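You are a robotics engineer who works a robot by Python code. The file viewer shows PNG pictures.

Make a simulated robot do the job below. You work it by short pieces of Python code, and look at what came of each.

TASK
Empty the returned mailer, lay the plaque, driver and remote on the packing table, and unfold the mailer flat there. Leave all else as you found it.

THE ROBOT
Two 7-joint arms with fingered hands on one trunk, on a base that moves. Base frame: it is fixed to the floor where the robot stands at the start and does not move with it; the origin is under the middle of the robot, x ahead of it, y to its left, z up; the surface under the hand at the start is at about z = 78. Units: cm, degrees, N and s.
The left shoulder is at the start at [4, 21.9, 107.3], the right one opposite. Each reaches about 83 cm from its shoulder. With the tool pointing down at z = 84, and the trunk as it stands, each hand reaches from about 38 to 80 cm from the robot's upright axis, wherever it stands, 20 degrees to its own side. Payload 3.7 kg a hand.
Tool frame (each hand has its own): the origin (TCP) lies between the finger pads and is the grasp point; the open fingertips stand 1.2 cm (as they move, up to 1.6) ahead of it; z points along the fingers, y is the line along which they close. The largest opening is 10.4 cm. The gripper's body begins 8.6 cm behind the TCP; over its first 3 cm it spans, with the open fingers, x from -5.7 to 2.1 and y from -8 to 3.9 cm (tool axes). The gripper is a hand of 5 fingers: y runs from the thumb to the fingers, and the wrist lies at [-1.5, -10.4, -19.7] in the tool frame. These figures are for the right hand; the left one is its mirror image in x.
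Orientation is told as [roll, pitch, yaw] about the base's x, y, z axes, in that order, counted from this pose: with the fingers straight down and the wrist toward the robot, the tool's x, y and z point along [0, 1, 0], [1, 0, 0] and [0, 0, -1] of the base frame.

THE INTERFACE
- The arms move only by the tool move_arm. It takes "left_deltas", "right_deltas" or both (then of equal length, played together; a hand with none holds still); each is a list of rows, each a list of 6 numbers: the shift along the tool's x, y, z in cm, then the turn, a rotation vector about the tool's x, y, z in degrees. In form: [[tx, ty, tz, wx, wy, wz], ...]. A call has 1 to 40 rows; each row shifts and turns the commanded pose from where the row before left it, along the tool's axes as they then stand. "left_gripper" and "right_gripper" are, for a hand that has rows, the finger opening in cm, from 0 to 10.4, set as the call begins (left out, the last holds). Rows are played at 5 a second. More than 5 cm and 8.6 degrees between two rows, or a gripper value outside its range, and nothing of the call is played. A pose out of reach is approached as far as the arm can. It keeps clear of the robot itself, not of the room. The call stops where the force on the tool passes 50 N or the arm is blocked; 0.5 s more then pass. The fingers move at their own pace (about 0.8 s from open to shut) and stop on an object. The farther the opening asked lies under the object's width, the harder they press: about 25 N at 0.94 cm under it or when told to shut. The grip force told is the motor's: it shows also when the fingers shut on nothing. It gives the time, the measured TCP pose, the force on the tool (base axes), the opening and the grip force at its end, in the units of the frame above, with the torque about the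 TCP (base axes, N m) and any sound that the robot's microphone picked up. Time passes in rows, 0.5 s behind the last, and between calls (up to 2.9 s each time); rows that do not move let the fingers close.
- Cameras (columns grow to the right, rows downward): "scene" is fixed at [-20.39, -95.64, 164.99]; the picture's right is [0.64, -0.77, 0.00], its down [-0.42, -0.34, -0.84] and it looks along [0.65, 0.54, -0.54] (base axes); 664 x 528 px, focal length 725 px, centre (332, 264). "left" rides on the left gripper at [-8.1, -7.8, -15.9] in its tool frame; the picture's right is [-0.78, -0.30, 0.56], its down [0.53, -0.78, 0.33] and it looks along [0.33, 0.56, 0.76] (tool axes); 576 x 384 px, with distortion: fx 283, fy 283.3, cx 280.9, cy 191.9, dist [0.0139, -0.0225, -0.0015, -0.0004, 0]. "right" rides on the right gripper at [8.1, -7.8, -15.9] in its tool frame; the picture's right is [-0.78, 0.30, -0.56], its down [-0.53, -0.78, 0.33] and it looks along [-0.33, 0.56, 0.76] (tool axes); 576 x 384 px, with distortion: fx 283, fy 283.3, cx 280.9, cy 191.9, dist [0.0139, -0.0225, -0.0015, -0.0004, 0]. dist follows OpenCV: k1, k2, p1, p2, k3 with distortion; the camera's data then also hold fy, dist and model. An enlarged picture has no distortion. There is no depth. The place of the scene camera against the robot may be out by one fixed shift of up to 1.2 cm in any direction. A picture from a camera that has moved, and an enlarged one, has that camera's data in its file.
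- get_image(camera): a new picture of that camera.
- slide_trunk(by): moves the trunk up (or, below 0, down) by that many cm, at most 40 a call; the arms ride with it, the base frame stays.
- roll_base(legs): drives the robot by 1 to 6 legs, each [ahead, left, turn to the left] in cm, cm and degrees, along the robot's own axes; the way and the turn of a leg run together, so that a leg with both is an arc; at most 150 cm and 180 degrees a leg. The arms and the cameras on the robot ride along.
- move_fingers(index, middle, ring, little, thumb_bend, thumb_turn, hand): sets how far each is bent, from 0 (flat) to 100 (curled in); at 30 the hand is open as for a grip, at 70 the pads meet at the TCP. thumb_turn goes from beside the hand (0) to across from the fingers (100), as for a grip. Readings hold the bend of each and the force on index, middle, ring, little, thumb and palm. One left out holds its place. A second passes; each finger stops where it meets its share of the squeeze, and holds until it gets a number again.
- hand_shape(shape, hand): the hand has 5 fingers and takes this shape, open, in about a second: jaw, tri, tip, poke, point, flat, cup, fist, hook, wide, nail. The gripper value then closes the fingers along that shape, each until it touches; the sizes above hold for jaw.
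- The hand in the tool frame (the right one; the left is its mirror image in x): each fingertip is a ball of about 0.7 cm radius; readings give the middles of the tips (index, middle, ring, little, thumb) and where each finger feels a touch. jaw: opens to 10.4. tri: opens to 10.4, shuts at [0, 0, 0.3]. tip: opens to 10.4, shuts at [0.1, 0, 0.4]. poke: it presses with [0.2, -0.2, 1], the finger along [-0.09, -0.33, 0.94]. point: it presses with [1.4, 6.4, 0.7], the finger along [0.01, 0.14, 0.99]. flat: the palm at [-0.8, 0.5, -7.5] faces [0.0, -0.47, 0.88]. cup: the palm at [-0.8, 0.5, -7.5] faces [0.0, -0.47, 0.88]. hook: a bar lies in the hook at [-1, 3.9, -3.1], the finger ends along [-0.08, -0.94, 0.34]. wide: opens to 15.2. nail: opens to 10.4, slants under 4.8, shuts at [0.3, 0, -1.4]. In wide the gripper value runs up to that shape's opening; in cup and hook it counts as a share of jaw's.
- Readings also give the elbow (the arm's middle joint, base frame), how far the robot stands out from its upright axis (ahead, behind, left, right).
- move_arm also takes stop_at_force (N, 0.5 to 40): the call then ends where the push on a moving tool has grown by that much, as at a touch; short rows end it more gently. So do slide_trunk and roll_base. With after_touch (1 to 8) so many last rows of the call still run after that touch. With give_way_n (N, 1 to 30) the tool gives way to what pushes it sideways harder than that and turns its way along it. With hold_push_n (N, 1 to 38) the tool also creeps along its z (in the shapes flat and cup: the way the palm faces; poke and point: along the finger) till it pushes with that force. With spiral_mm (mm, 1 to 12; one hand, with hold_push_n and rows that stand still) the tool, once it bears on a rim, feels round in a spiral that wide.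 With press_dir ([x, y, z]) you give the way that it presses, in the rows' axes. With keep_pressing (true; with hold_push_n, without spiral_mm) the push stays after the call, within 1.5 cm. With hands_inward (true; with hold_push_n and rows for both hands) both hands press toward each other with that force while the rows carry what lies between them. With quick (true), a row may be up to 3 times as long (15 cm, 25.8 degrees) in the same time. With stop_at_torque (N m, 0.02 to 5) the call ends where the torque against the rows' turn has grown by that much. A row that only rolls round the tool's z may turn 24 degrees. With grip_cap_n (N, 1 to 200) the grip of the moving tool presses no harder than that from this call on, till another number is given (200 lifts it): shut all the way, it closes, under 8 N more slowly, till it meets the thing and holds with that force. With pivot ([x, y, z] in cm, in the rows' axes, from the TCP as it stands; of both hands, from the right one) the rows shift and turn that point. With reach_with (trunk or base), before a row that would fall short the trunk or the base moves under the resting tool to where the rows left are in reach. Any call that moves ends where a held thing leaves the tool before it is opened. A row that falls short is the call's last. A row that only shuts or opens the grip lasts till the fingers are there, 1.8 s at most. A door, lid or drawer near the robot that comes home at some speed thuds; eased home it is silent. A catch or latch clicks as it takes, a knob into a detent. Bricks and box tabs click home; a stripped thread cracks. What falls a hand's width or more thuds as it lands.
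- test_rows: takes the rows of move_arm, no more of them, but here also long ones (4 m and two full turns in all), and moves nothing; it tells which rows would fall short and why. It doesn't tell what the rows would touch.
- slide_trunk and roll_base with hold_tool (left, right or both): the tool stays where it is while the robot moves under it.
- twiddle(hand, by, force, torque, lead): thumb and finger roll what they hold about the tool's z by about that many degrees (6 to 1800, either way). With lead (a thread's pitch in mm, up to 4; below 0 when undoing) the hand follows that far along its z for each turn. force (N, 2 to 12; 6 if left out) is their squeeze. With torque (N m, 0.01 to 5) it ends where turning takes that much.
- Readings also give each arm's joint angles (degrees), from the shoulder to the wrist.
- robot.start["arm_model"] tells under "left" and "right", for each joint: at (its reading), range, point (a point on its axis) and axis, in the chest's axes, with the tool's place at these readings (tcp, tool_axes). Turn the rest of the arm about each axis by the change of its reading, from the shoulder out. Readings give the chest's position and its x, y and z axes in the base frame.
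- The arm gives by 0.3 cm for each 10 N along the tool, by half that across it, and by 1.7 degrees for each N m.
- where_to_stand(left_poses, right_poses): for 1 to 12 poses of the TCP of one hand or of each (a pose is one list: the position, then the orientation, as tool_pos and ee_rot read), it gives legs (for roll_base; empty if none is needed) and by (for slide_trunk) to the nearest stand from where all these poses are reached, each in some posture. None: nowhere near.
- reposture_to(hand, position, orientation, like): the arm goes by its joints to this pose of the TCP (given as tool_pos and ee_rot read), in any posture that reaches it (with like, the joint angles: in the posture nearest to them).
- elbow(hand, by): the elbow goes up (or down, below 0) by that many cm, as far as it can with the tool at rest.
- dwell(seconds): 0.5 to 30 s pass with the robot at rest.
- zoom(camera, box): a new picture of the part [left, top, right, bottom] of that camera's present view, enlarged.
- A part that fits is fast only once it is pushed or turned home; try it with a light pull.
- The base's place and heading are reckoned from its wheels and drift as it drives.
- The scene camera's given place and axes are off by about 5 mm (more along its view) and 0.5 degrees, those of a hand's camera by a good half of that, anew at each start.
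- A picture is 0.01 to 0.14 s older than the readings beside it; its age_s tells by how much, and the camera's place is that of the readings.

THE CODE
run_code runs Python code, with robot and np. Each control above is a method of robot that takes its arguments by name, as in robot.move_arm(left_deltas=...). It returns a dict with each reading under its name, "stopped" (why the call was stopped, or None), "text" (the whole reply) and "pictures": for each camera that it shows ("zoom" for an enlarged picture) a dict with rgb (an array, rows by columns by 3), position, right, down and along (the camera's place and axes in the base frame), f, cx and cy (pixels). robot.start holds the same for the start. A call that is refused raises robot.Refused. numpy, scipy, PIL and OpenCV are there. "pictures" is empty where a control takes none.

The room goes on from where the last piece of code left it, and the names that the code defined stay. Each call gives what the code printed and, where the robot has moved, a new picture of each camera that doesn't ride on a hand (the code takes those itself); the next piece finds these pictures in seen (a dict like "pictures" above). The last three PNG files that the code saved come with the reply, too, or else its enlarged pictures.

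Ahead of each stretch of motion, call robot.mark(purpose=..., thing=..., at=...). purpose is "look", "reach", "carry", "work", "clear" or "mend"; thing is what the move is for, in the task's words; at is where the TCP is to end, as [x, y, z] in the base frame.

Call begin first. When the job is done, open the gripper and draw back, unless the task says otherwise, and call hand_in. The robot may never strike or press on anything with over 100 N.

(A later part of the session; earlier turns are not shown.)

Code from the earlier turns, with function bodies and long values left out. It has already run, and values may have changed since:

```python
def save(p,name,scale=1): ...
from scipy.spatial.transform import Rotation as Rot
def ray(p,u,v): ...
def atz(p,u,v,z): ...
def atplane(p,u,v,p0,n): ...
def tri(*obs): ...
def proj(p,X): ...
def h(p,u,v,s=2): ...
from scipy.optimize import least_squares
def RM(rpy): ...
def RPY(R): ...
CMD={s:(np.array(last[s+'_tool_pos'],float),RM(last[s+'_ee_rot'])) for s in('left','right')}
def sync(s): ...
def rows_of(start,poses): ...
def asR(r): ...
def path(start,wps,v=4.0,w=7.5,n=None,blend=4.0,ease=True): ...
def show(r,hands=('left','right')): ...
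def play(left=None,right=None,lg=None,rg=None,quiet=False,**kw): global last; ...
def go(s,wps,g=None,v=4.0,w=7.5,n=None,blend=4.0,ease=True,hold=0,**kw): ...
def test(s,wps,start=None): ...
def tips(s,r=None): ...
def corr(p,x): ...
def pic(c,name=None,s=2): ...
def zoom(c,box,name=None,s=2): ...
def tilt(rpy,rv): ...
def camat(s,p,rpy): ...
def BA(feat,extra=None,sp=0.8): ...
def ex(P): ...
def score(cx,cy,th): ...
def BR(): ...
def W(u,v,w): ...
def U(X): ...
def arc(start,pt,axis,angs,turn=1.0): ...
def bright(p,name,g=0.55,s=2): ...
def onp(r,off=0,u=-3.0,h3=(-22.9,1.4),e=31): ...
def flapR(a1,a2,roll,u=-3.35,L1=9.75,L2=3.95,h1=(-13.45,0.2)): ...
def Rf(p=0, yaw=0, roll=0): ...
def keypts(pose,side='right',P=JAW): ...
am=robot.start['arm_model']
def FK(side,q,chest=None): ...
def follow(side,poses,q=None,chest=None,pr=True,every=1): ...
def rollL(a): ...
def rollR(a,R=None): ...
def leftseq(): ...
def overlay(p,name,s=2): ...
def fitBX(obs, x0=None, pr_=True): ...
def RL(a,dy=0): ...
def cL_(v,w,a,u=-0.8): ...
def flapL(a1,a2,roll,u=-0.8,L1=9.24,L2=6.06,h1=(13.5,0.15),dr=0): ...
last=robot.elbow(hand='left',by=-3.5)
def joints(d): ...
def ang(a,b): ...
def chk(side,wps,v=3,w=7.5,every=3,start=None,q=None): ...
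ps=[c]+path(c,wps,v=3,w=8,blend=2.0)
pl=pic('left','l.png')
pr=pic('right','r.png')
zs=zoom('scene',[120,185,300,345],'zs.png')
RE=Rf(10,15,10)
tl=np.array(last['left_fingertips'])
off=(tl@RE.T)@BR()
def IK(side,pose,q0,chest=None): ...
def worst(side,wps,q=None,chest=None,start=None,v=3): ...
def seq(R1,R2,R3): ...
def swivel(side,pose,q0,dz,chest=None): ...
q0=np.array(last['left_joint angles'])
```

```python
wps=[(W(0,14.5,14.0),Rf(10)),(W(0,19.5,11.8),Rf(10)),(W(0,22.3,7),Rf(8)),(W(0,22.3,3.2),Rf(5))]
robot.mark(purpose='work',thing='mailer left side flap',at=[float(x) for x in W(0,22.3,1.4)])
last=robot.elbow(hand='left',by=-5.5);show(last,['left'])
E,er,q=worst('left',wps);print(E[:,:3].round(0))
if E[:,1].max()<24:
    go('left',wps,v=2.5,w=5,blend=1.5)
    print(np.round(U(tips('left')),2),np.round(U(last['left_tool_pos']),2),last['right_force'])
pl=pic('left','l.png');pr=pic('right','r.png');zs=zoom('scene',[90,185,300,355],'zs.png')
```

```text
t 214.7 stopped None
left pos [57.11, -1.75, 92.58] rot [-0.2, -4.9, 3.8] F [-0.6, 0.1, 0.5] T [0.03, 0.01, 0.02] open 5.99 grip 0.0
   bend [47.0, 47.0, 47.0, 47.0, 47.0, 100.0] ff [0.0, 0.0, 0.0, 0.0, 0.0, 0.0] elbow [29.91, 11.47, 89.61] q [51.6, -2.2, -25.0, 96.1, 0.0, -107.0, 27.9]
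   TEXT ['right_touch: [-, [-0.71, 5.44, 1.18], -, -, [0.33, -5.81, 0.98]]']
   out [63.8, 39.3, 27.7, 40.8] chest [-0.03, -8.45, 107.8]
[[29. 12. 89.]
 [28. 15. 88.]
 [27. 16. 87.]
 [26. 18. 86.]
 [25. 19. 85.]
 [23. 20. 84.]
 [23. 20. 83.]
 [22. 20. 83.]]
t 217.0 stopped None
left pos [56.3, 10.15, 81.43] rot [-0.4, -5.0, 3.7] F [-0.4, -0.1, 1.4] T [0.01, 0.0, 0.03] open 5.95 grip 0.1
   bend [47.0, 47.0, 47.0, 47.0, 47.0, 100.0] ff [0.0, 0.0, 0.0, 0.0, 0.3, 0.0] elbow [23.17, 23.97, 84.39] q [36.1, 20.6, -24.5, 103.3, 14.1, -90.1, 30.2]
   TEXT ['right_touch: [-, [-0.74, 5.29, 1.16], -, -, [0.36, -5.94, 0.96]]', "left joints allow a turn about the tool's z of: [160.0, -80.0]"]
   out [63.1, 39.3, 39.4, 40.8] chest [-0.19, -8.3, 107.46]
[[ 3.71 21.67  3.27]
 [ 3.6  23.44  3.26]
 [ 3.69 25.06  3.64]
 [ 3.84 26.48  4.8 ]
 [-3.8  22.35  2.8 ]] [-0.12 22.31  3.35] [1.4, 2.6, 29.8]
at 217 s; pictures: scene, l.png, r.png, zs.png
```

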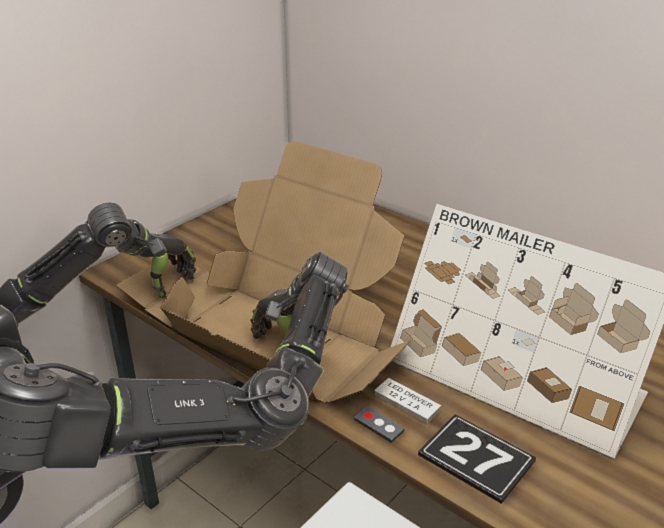

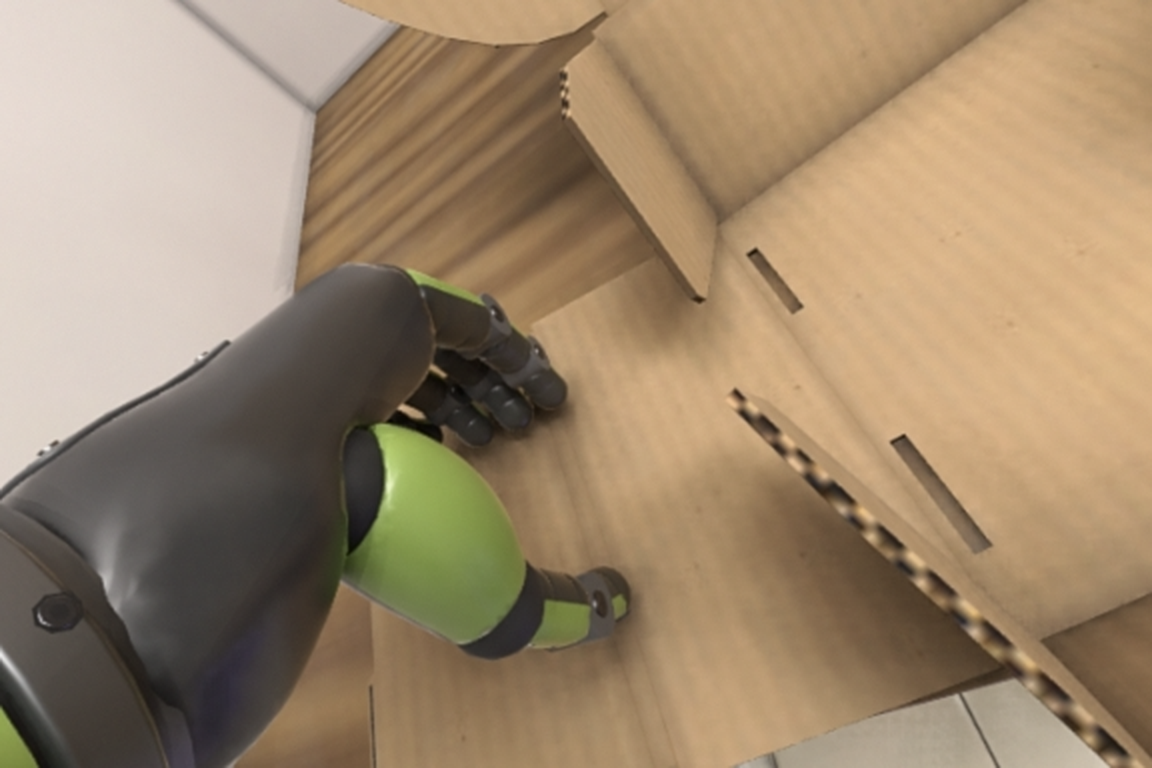

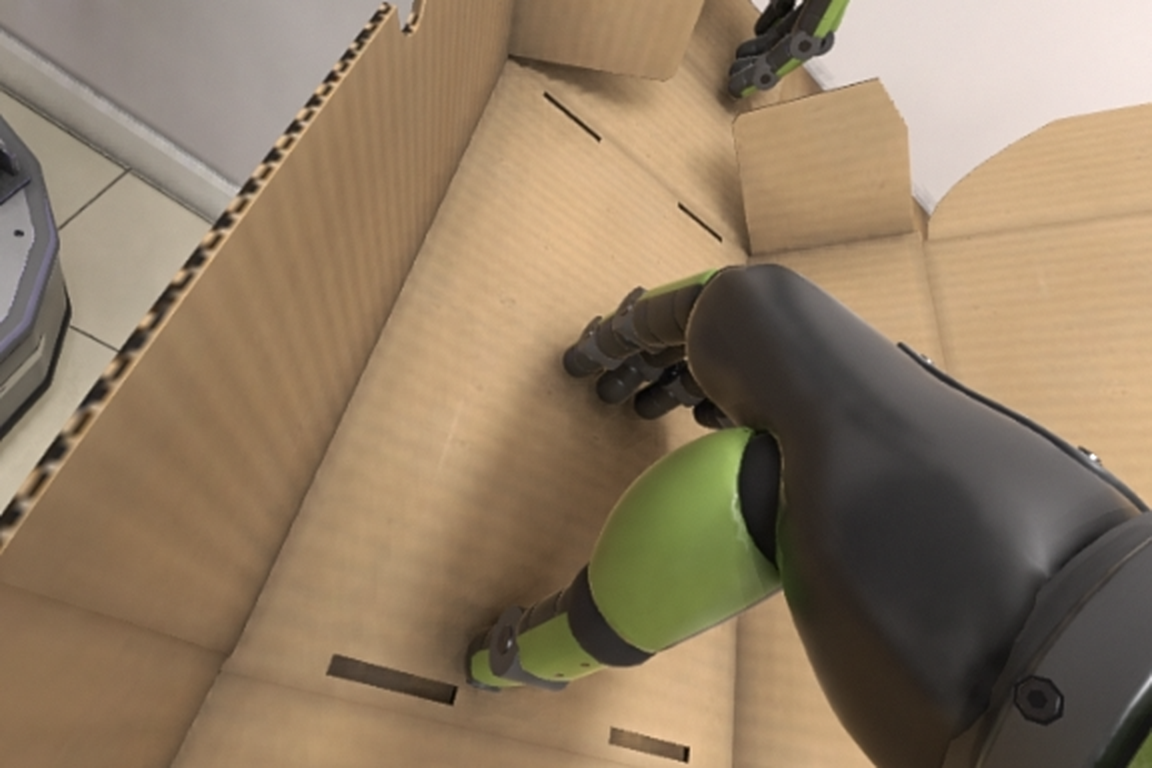

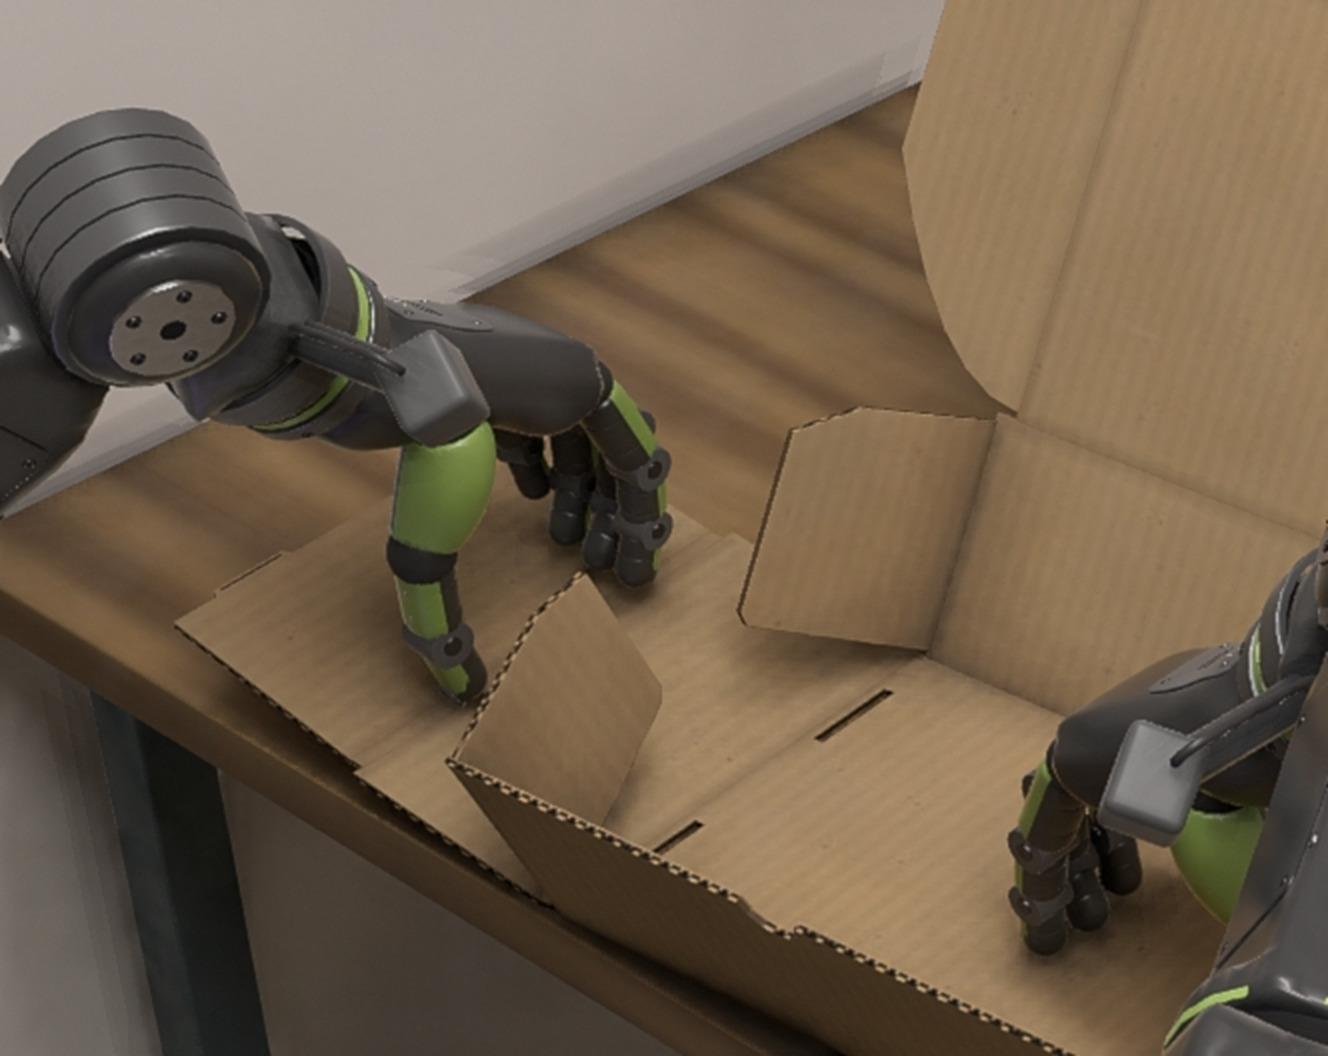

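```python
for nm,uv in[('tip',(465,683)),('IP',(440,645)),('MCP',(420,560)),('thenar',(445,480))]: print(nm,np.round(U(atplane(*h(zs,*uv),W(0,22.35,0),BR()[:,1])),2))
p,R=CMD['left'];ps=[(p+[0,0,-0.5*i],R) for i in range(1,6)]
robot.mark(purpose='work',thing='mailer left side flap',at=[float(x) for x in W(0,22.3,1.4)])
play(left=ps,stop_at_force=5);print(np.round(U(tips('left')),2))
sync('left')
RE=Rf(0,0)
wps=[(W(-0.5,21.5,10.5),Rf(5)),(W(-2,18,13.2),Rf(5)),(W(-3.8,12.6,12.6),Rf(3)),(W(-4.0,12.4,7.2),RE)]
E,er,q=worst('left',wps);print(E[:,:3].round(0))
robot.mark(purpose='reach',thing='mailer left front ear',at=[float(x) for x in wps[-1][0]])
go('left',wps,v=3,w=5,blend=1.5)
print(np.round(U(tips('left')),2),np.round(U(last['left_tool_pos']),2),last['right_force'])
pl=pic('left','l.png');pr=pic('right','r.png');zs=zoom('scene',[90,185,300,355],'zs.png')
```

```text
tip [-3.88 22.35  2.26]
IP [-4.66 22.35  4.22]
MCP [-4.93 22.35  7.7 ]
thenar [-3.45 22.35 10.01]
t 218.6 stopped stopped in row 5 (left hand): the force on the tool changed by as much as was asked; the commanded pose now lies on the row's line, as far along as the tool got
left pos [56.2, 10.07, 79.88] rot [-0.4, -4.9, 3.7] F [-1.4, 0.1, 0.2] T [0.0, 0.04, -0.02] open 5.96 grip 0.0
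   bend [47.0, 47.0, 47.0, 47.0, 47.0, 100.0] ff [0.0, 0.0, 0.0, 0.0, 0.8, 0.1] elbow [22.17, 23.76, 83.84] q [34.2, 20.5, -24.9, 102.5, 13.1, -87.7, 30.5]
   TEXT ['left_touch: [-, -, -, -, [-0.4, -4.33, 1.09]]', 'right_touch: [-, [-0.67, 5.44, 1.23], -, -, [0.36, -5.88, 0.9]]', "left joints allow a turn about the tool's z of: [160.0, -90.0]", "stopped in row 5 (left hand): the force on the tool changed by as much as was asked; the commanded pose now lies on the row's line, as far along as the tool got"]
   out [63.1, 39.3, 39.4, 40.8] chest [-0.19, -8.31, 107.46]
[[ 3.6  21.6   1.71]
 [ 3.49 23.37  1.7 ]
 [ 3.59 24.99  2.09]
 [ 3.74 26.41  3.24]
 [-3.9  22.28  1.25]]
[[23. 24. 84.]
 [24. 23. 85.]
 [25. 23. 86.]
 [27. 22. 88.]
 [28. 21. 88.]
 [29. 20. 89.]
 [29. 18. 89.]
 [29. 17. 88.]
 [28. 18. 87.]
 [27. 18. 87.]]
t 221.0 stopped None
left pos [53.25, 0.08, 85.03] rot [0.3, 0.0, 4.2] F [0.2, -0.4, -0.1] T [0.0, -0.02, 0.0] open 5.93 grip 0.0
   bend [47.0, 47.0, 47.0, 47.0, 47.0, 100.0] ff [0.1, 0.0, 0.0, 0.1, 0.0, 0.0] elbow [27.68, 19.21, 87.68] q [47.0, 12.5, -38.1, 103.4, 14.3, -105.1, 43.5]
   TEXT ['right_touch: [-, [-0.71, 5.44, 1.17], -, -, [0.33, -5.85, 1.06]]', "left joints allow a turn about the tool's z of: [160.0, -20.0]"]
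   out [63.1, 39.3, 34.4, 40.8] chest [-0.18, -8.35, 107.5]
[[-0.05 11.88  6.53]
 [-0.18 13.65  6.55]
 [-0.06 15.26  6.94]
 [ 0.17 16.67  8.1 ]
 [-7.57 12.49  6.72]] [-3.86 12.48  6.95] [0.4, 0.8, 30.7]
at 221 s; pictures: scene, l.png, r.png, zs.png
```

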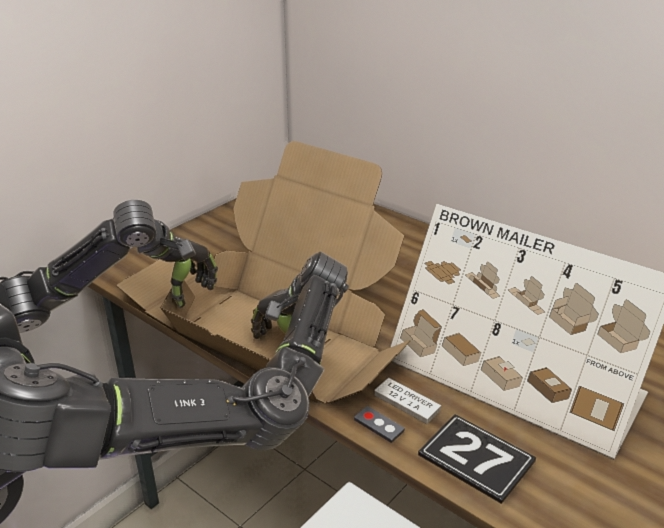

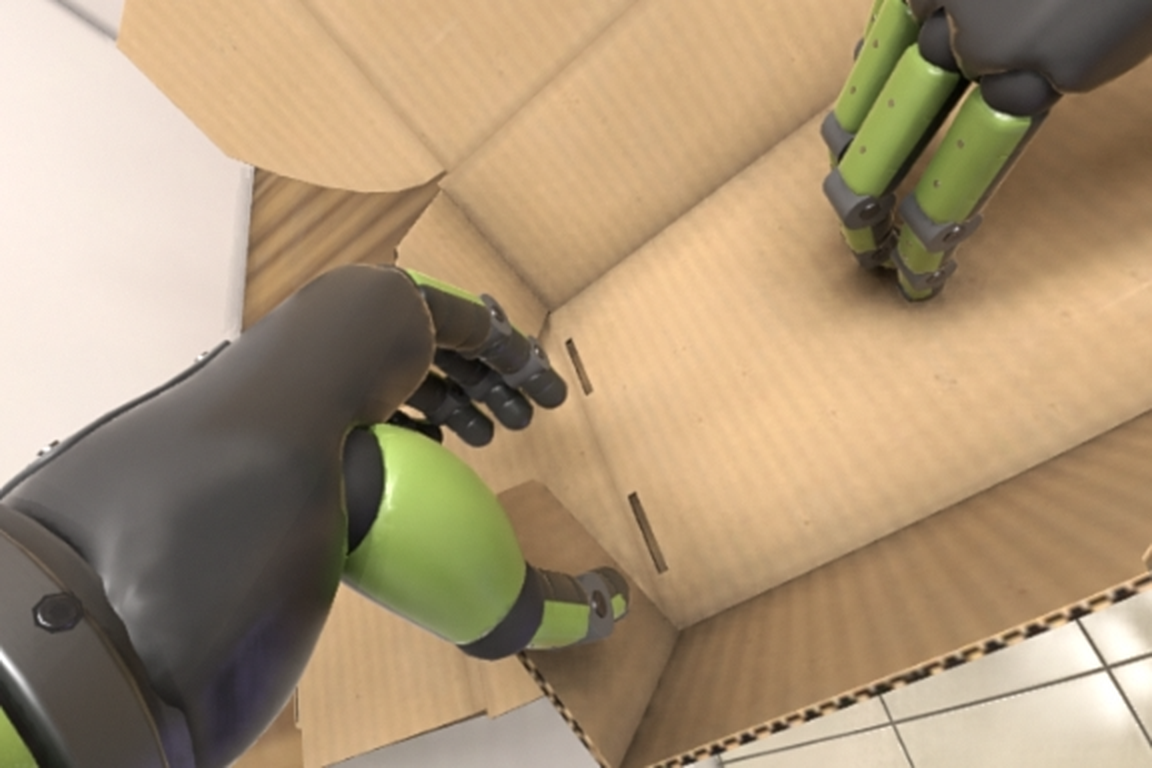

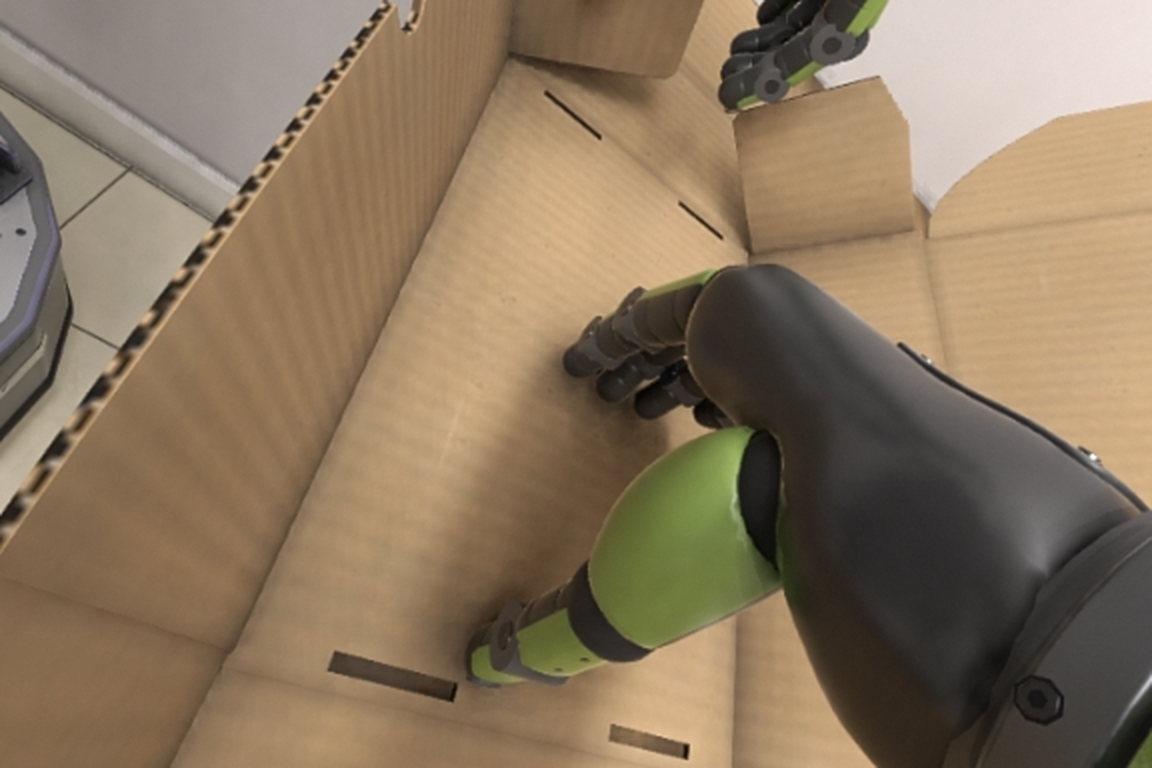

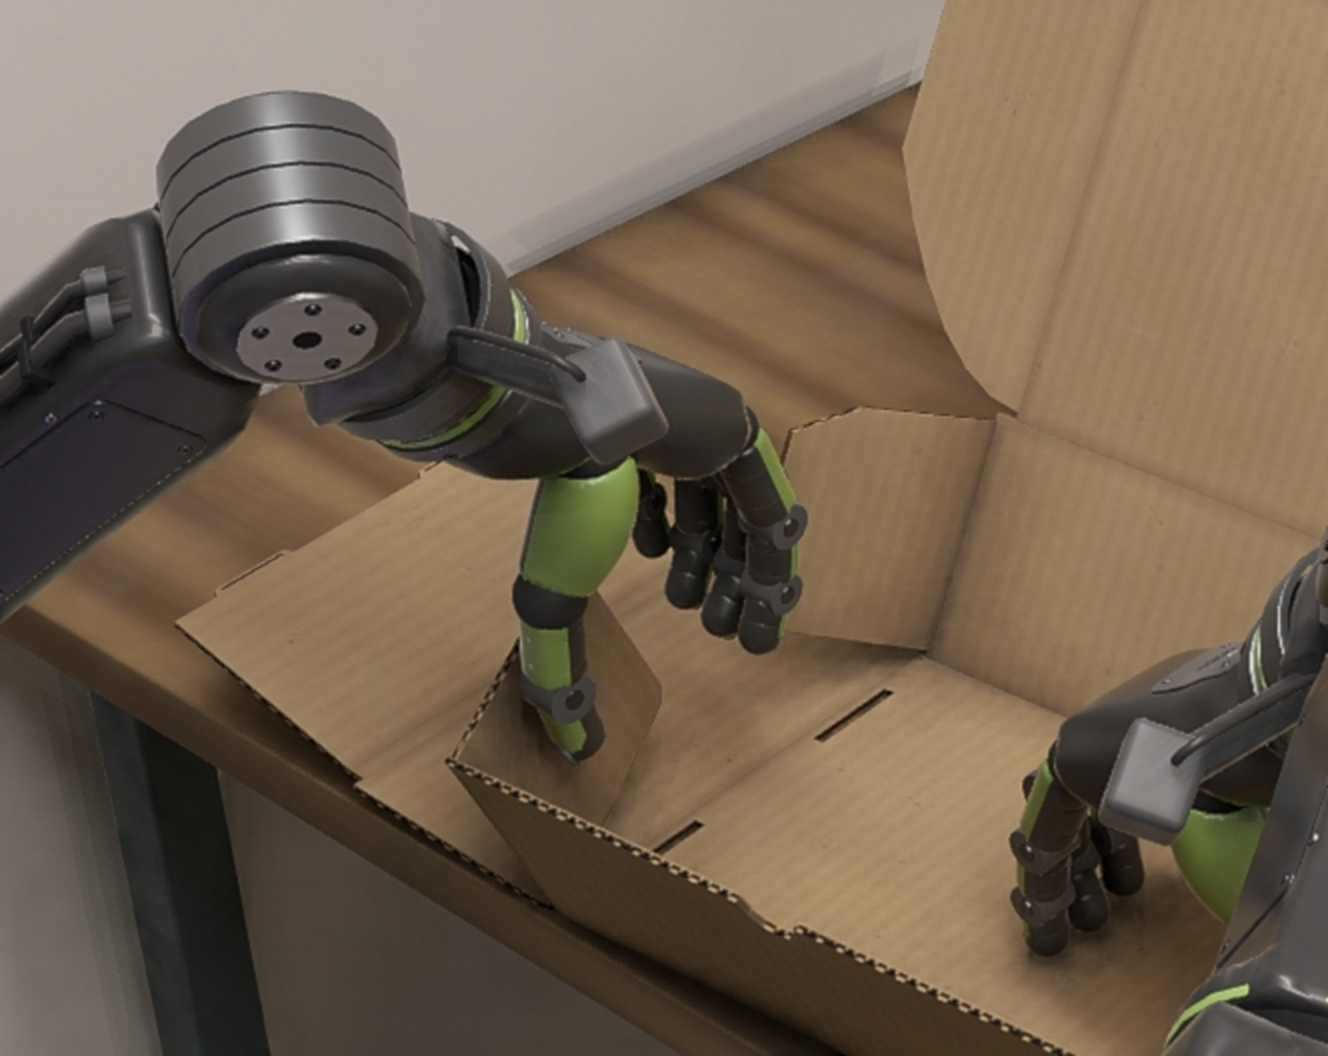

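```python
def bytip(side,i,uvw,R): return (W(*uvw)-R@np.array(last[side+'_fingertips'][i]),R)
wps=[bytip('left',4,(-8.2,16.0,5.2),Rf(0,5,5)),bytip('left',4,(-9.5,18.2,3.6),Rf(0,8,9)),bytip('left',4,(-10.4,18.9,2.7),Rf(0,10,10))]
E,er,q=worst('left',wps);print(E[:,[0,1,2,6]].round(0))
robot.mark(purpose='work',thing='mailer left front ear',at=[float(x) for x in wps[-1][0]])
go('left',wps,v=1.4,w=4,blend=0.8)
print(np.round(U(tips('left')),2),np.round(U(last['left_tool_pos']),2),last['right_force'])
pl=pic('left','l.png');pr=pic('right','r.png');zs=zoom('scene',[90,185,300,355],'zs.png')
```

```text
[[  27.   20.   87. -106.]
 [  27.   21.   87. -108.]
 [  26.   23.   86. -110.]
 [  25.   23.   86. -111.]]
t 223.8 stopped None
left pos [50.07, 6.7, 81.17] rot [10.1, -2.0, 14.0] F [-0.2, 1.0, 0.0] T [0.0, 0.0, 0.04] open 5.97 grip 0.0
   bend [47.0, 47.0, 47.0, 47.0, 47.0, 100.0] ff [0.1, 0.0, 0.0, 0.1, 0.3, 0.0] elbow [25.12, 23.13, 85.88] q [41.4, 19.8, -43.0, 110.0, 5.4, -111.0, 48.6]
   TEXT ['right_touch: [-, [-0.66, 5.23, 1.06], -, -, [0.25, -6.01, 0.9]]', "left joints allow a turn about the tool's z of: [230.0, -10.0]"]
   out [63.1, 39.3, 38.6, 40.8] chest [-0.18, -8.31, 107.5]
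[[ -2.71  19.44   2.7 ]
 [ -3.15  21.13   3.02]
 [ -3.32  22.65   3.69]
 [ -3.33  23.86   5.08]
 [-10.23  18.72   2.74]] [-6.57 19.31  3.09] [1.8, 1.9, 30.5]
at 224 s; pictures: scene, l.png, r.png, zs.png
```

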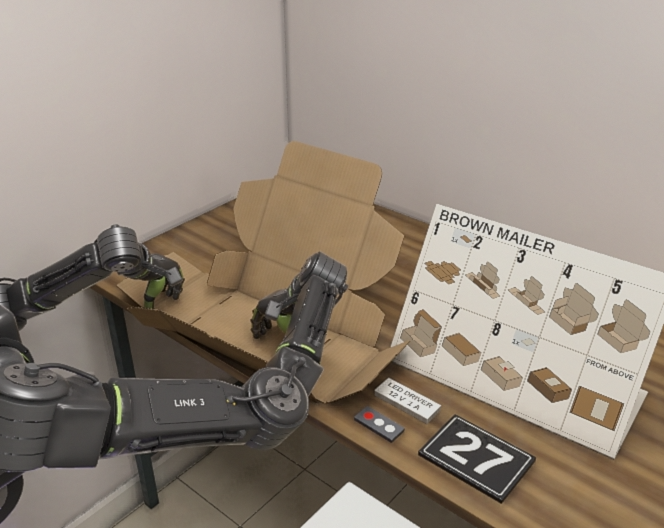

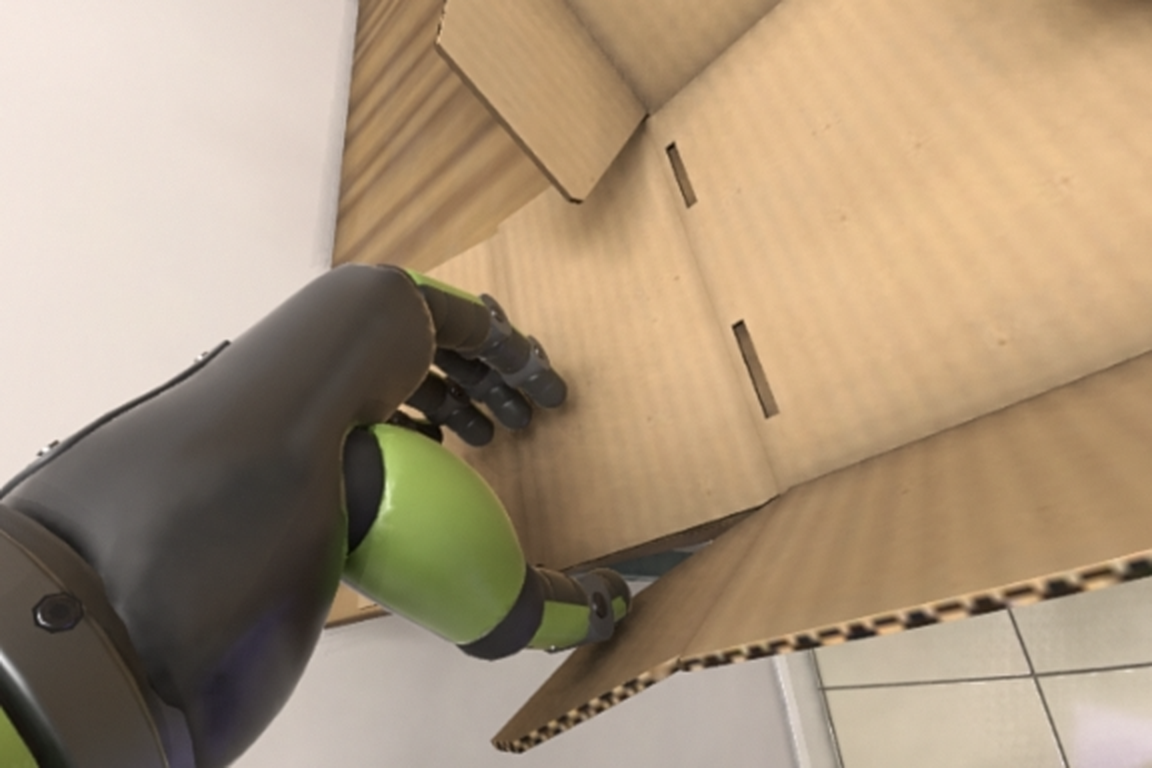

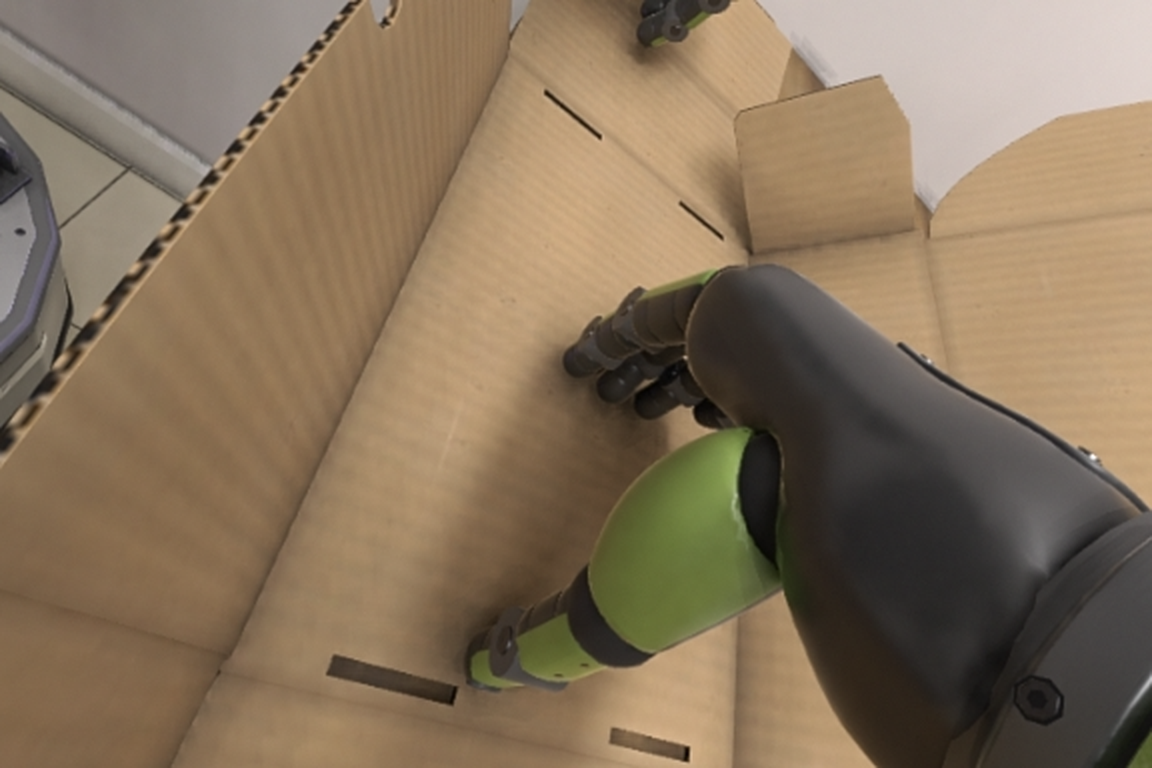

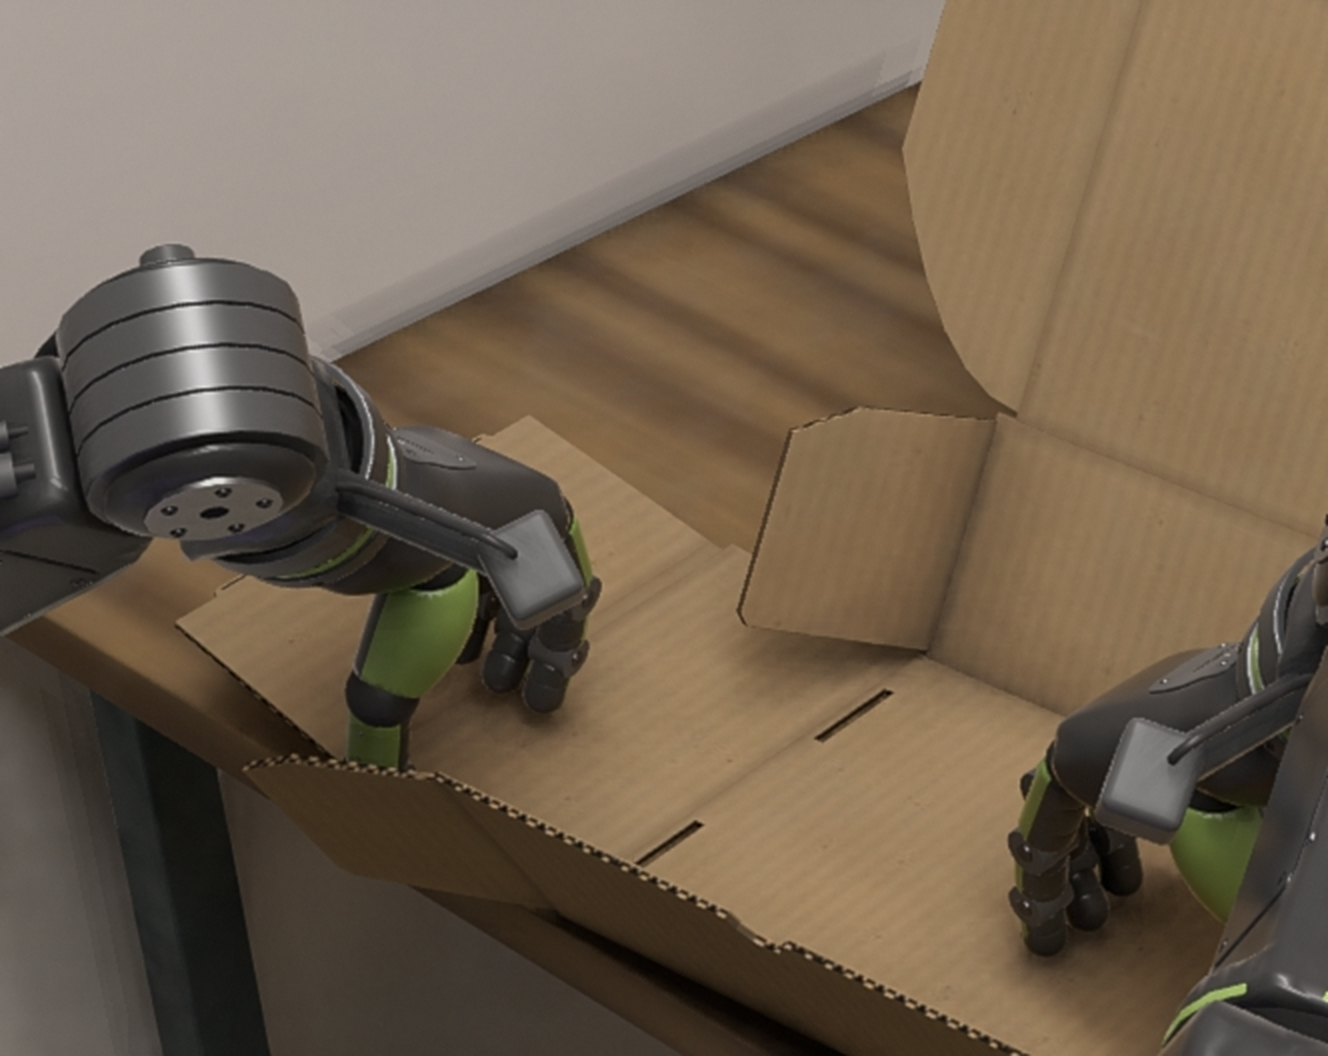

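```python
RE=Rf(5,0,0)
wps=[(W(-4.6,16.5,5),Rf(2,6,6)),(W(-3.9,10.3,6.6),Rf(5,2,2)),(W(0.5,9.6,6.8),RE),(W(2.8,10.2,6.6),RE)]
ps1=path(CMD['left'],wps,v=2.5,w=5,blend=1.0)
wps2=[bytip('left',2,(7.8,17.3,5.6),RE),bytip('left',2,(9.7,20.6,4.4),RE),bytip('left',0,(11.1,18.6,3.15),RE)]
ps2=path(ps1[-1],wps2,v=1.5,w=5,blend=0.8)
E,er,q=worst('left',wps+wps2);print(E[:,[0,1,2,6]].max(0).round(0),er)
robot.mark(purpose='work',thing='mailer left back ear',at=[float(x) for x in wps2[-1][0]])
play(left=ps1+ps2)
print(np.round(U(tips('left')),2),np.round(U(last['left_tool_pos']),2),last['right_force'])
pl=pic('left','l.png');pr=pic('right','r.png');zs=zoom('scene',[90,165,330,355],'zs.png')
```

```text
[ 29.  23.  90. -80.] 0.0001532566393072882
t 227.7 stopped None
left pos [63.89, 7.51, 81.33] rot [0.2, -5.1, 3.9] F [-2.1, 0.1, 1.5] T [0.03, -0.08, 0.01] open 5.91 grip 0.1
   bend [49.0, 47.0, 47.0, 47.0, 47.0, 99.0] ff [2.1, 0.1, 0.0, 0.0, 0.0, 0.0] elbow [28.9, 23.77, 90.63] q [52.7, 21.2, -41.7, 81.9, 21.2, -78.5, 38.7]
   TEXT ['left_touch: [[-1.01, 3.63, 1.24], -, -, -, -]', 'right_touch: [-, [-0.73, 5.27, 1.06], -, -, [0.26, -6.05, 0.92]]', "left joints allow a turn about the tool's z of: [90.0, -90.0]"]
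   out [70.5, 39.3, 40.0, 40.8] chest [-0.19, -8.31, 107.48]
[[10.84 18.53  3.2 ]
 [10.98 20.3   3.17]
 [10.98 21.98  3.62]
 [11.07 23.42  4.79]
 [ 3.59 19.18  2.69]] [ 7.27 19.15  3.25] [1.4, 1.7, 30.6]
at 228 s; pictures: scene, l.png, r.png, zs.png
```

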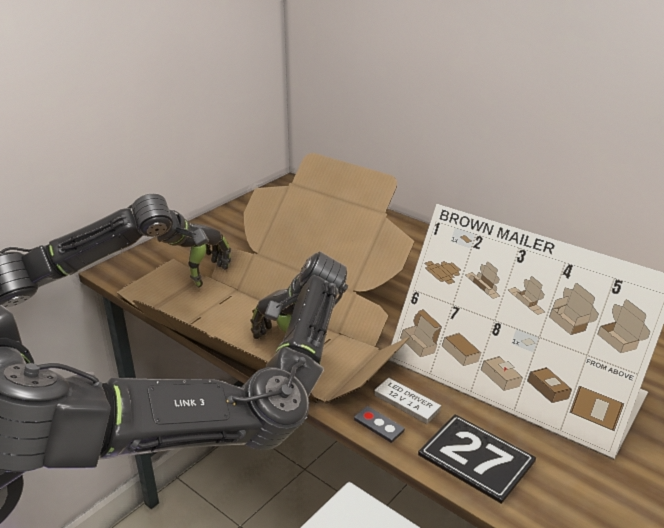

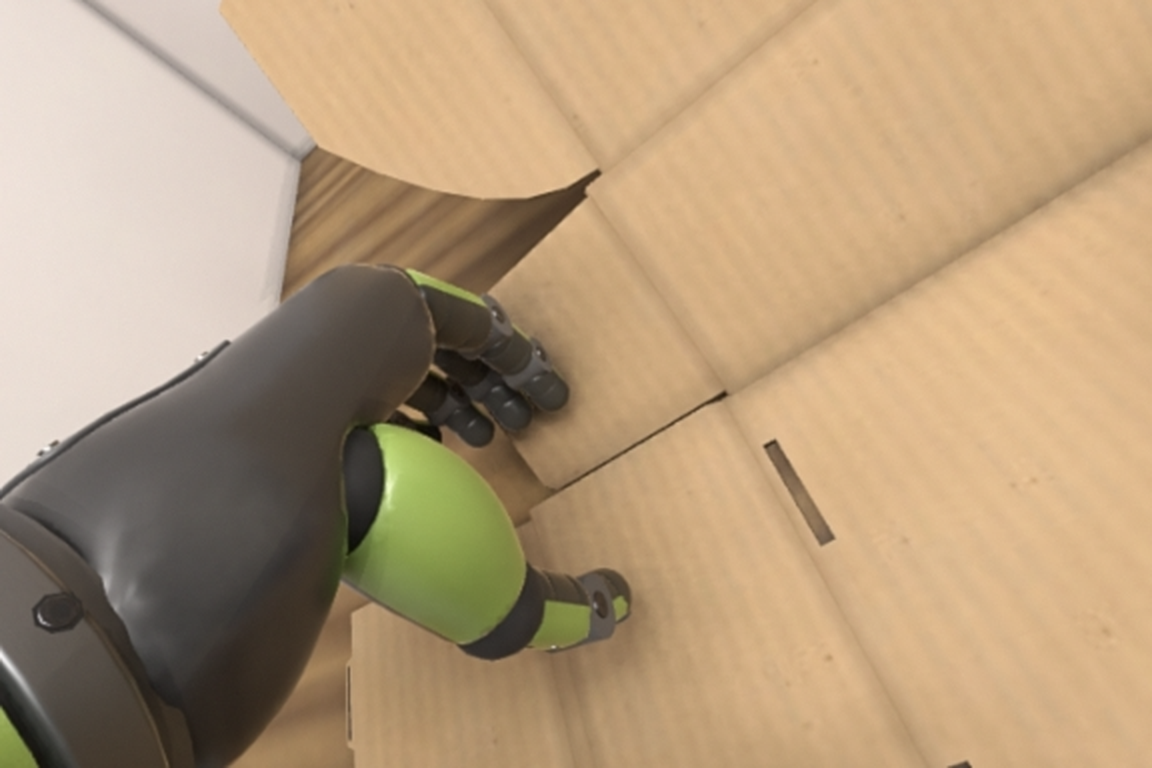

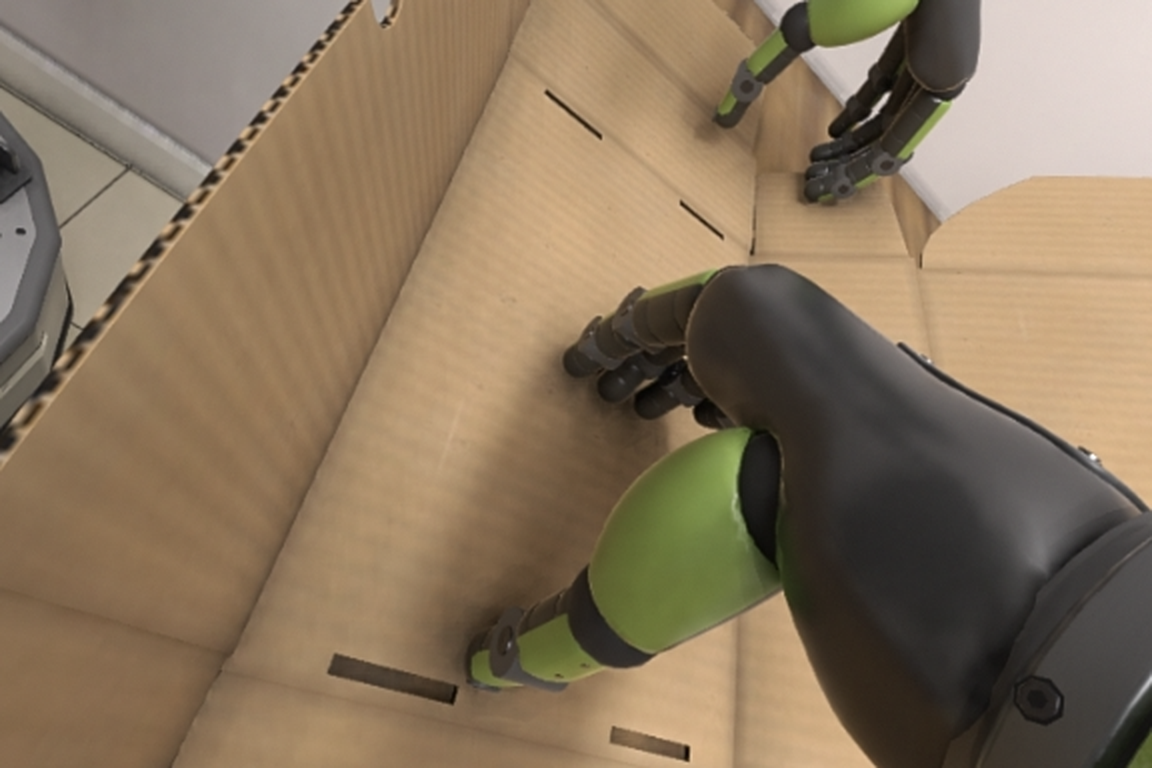

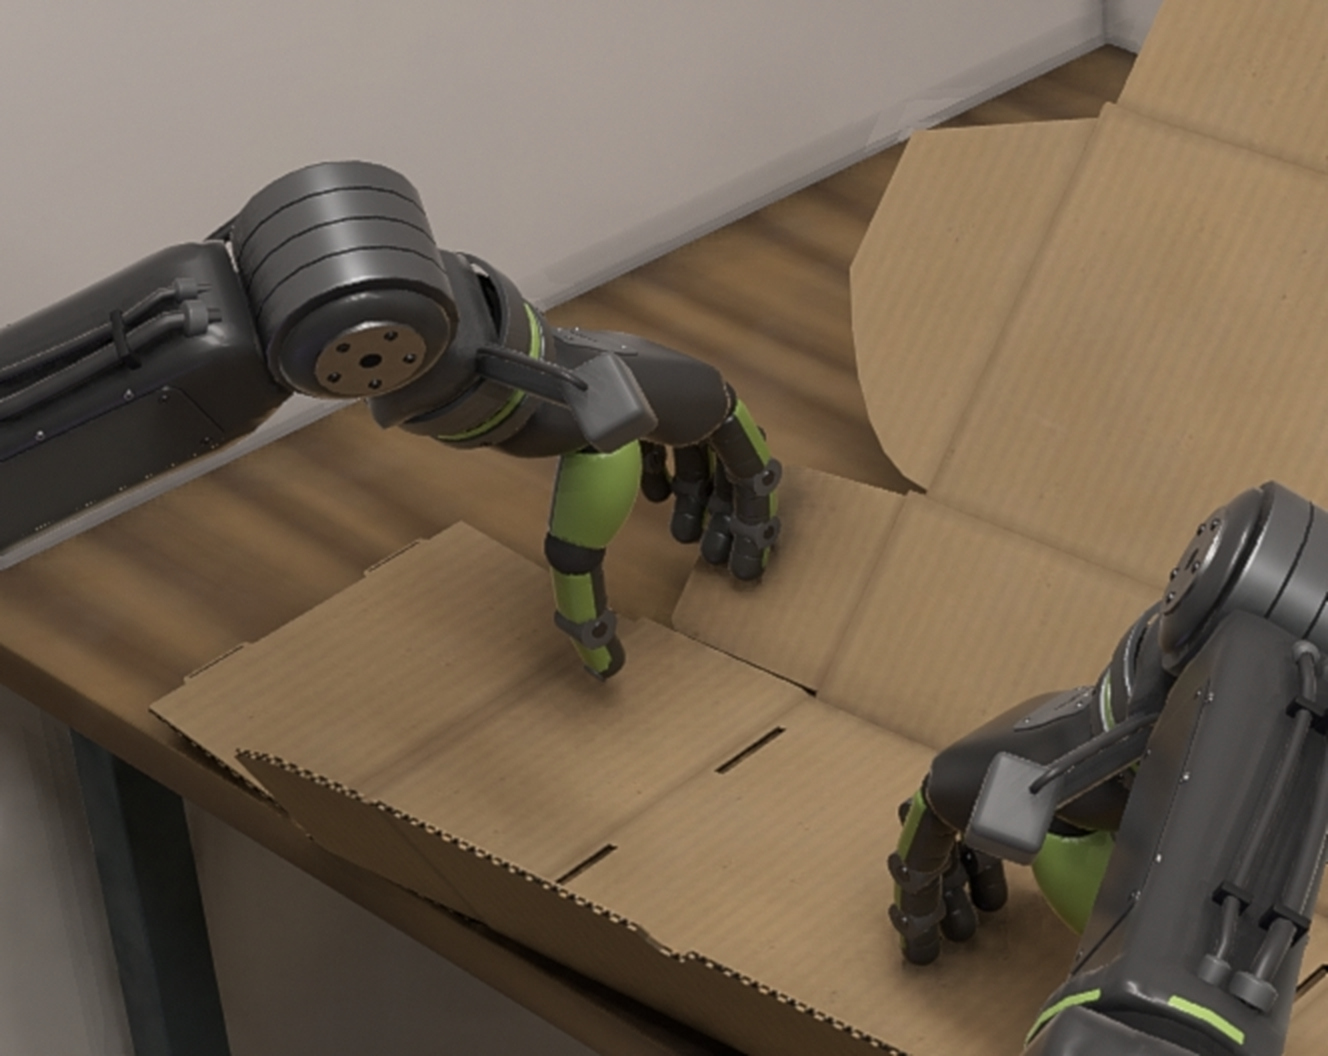

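```python
wps=[(W(5.0,18.5,6.5),Rf(6)),(np.array([58,5.5,90.]),RM([0,-12,-8]))]
robot.mark(purpose='clear',thing='mailer left back ear',at=[58,5.5,90])
go('left',wps,v=2.5,w=5,blend=1.5)
pl=pic('left','l.png');pr=pic('right','r.png');zs=zoom('scene',[215,135,435,365],'zs.png')
```

```text
t 229.3 stopped None
left pos [57.95, 5.34, 90.16] rot [0.5, -11.8, -7.9] F [0.4, -0.5, -1.1] T [0.01, -0.01, 0.0] open 6.02 grip 0.1
   bend [47.0, 47.0, 47.0, 47.0, 47.0, 99.0] ff [0.0, 0.1, 0.1, 0.1, 0.0, 0.0] elbow [27.81, 26.7, 91.42] q [52.4, 27.4, -38.1, 104.7, 28.0, -86.6, 34.6]
   TEXT ['right_touch: [-, [-0.68, 5.4, 1.15], -, -, [0.27, -5.9, 0.83]]', "left joints allow a turn about the tool's z of: [160.0, -50.0]"]
   out [64.3, 39.3, 43.0, 40.8] chest [-0.19, -8.3, 107.48]
at 229 s; pictures: scene, l.png, r.png, zs.png
```

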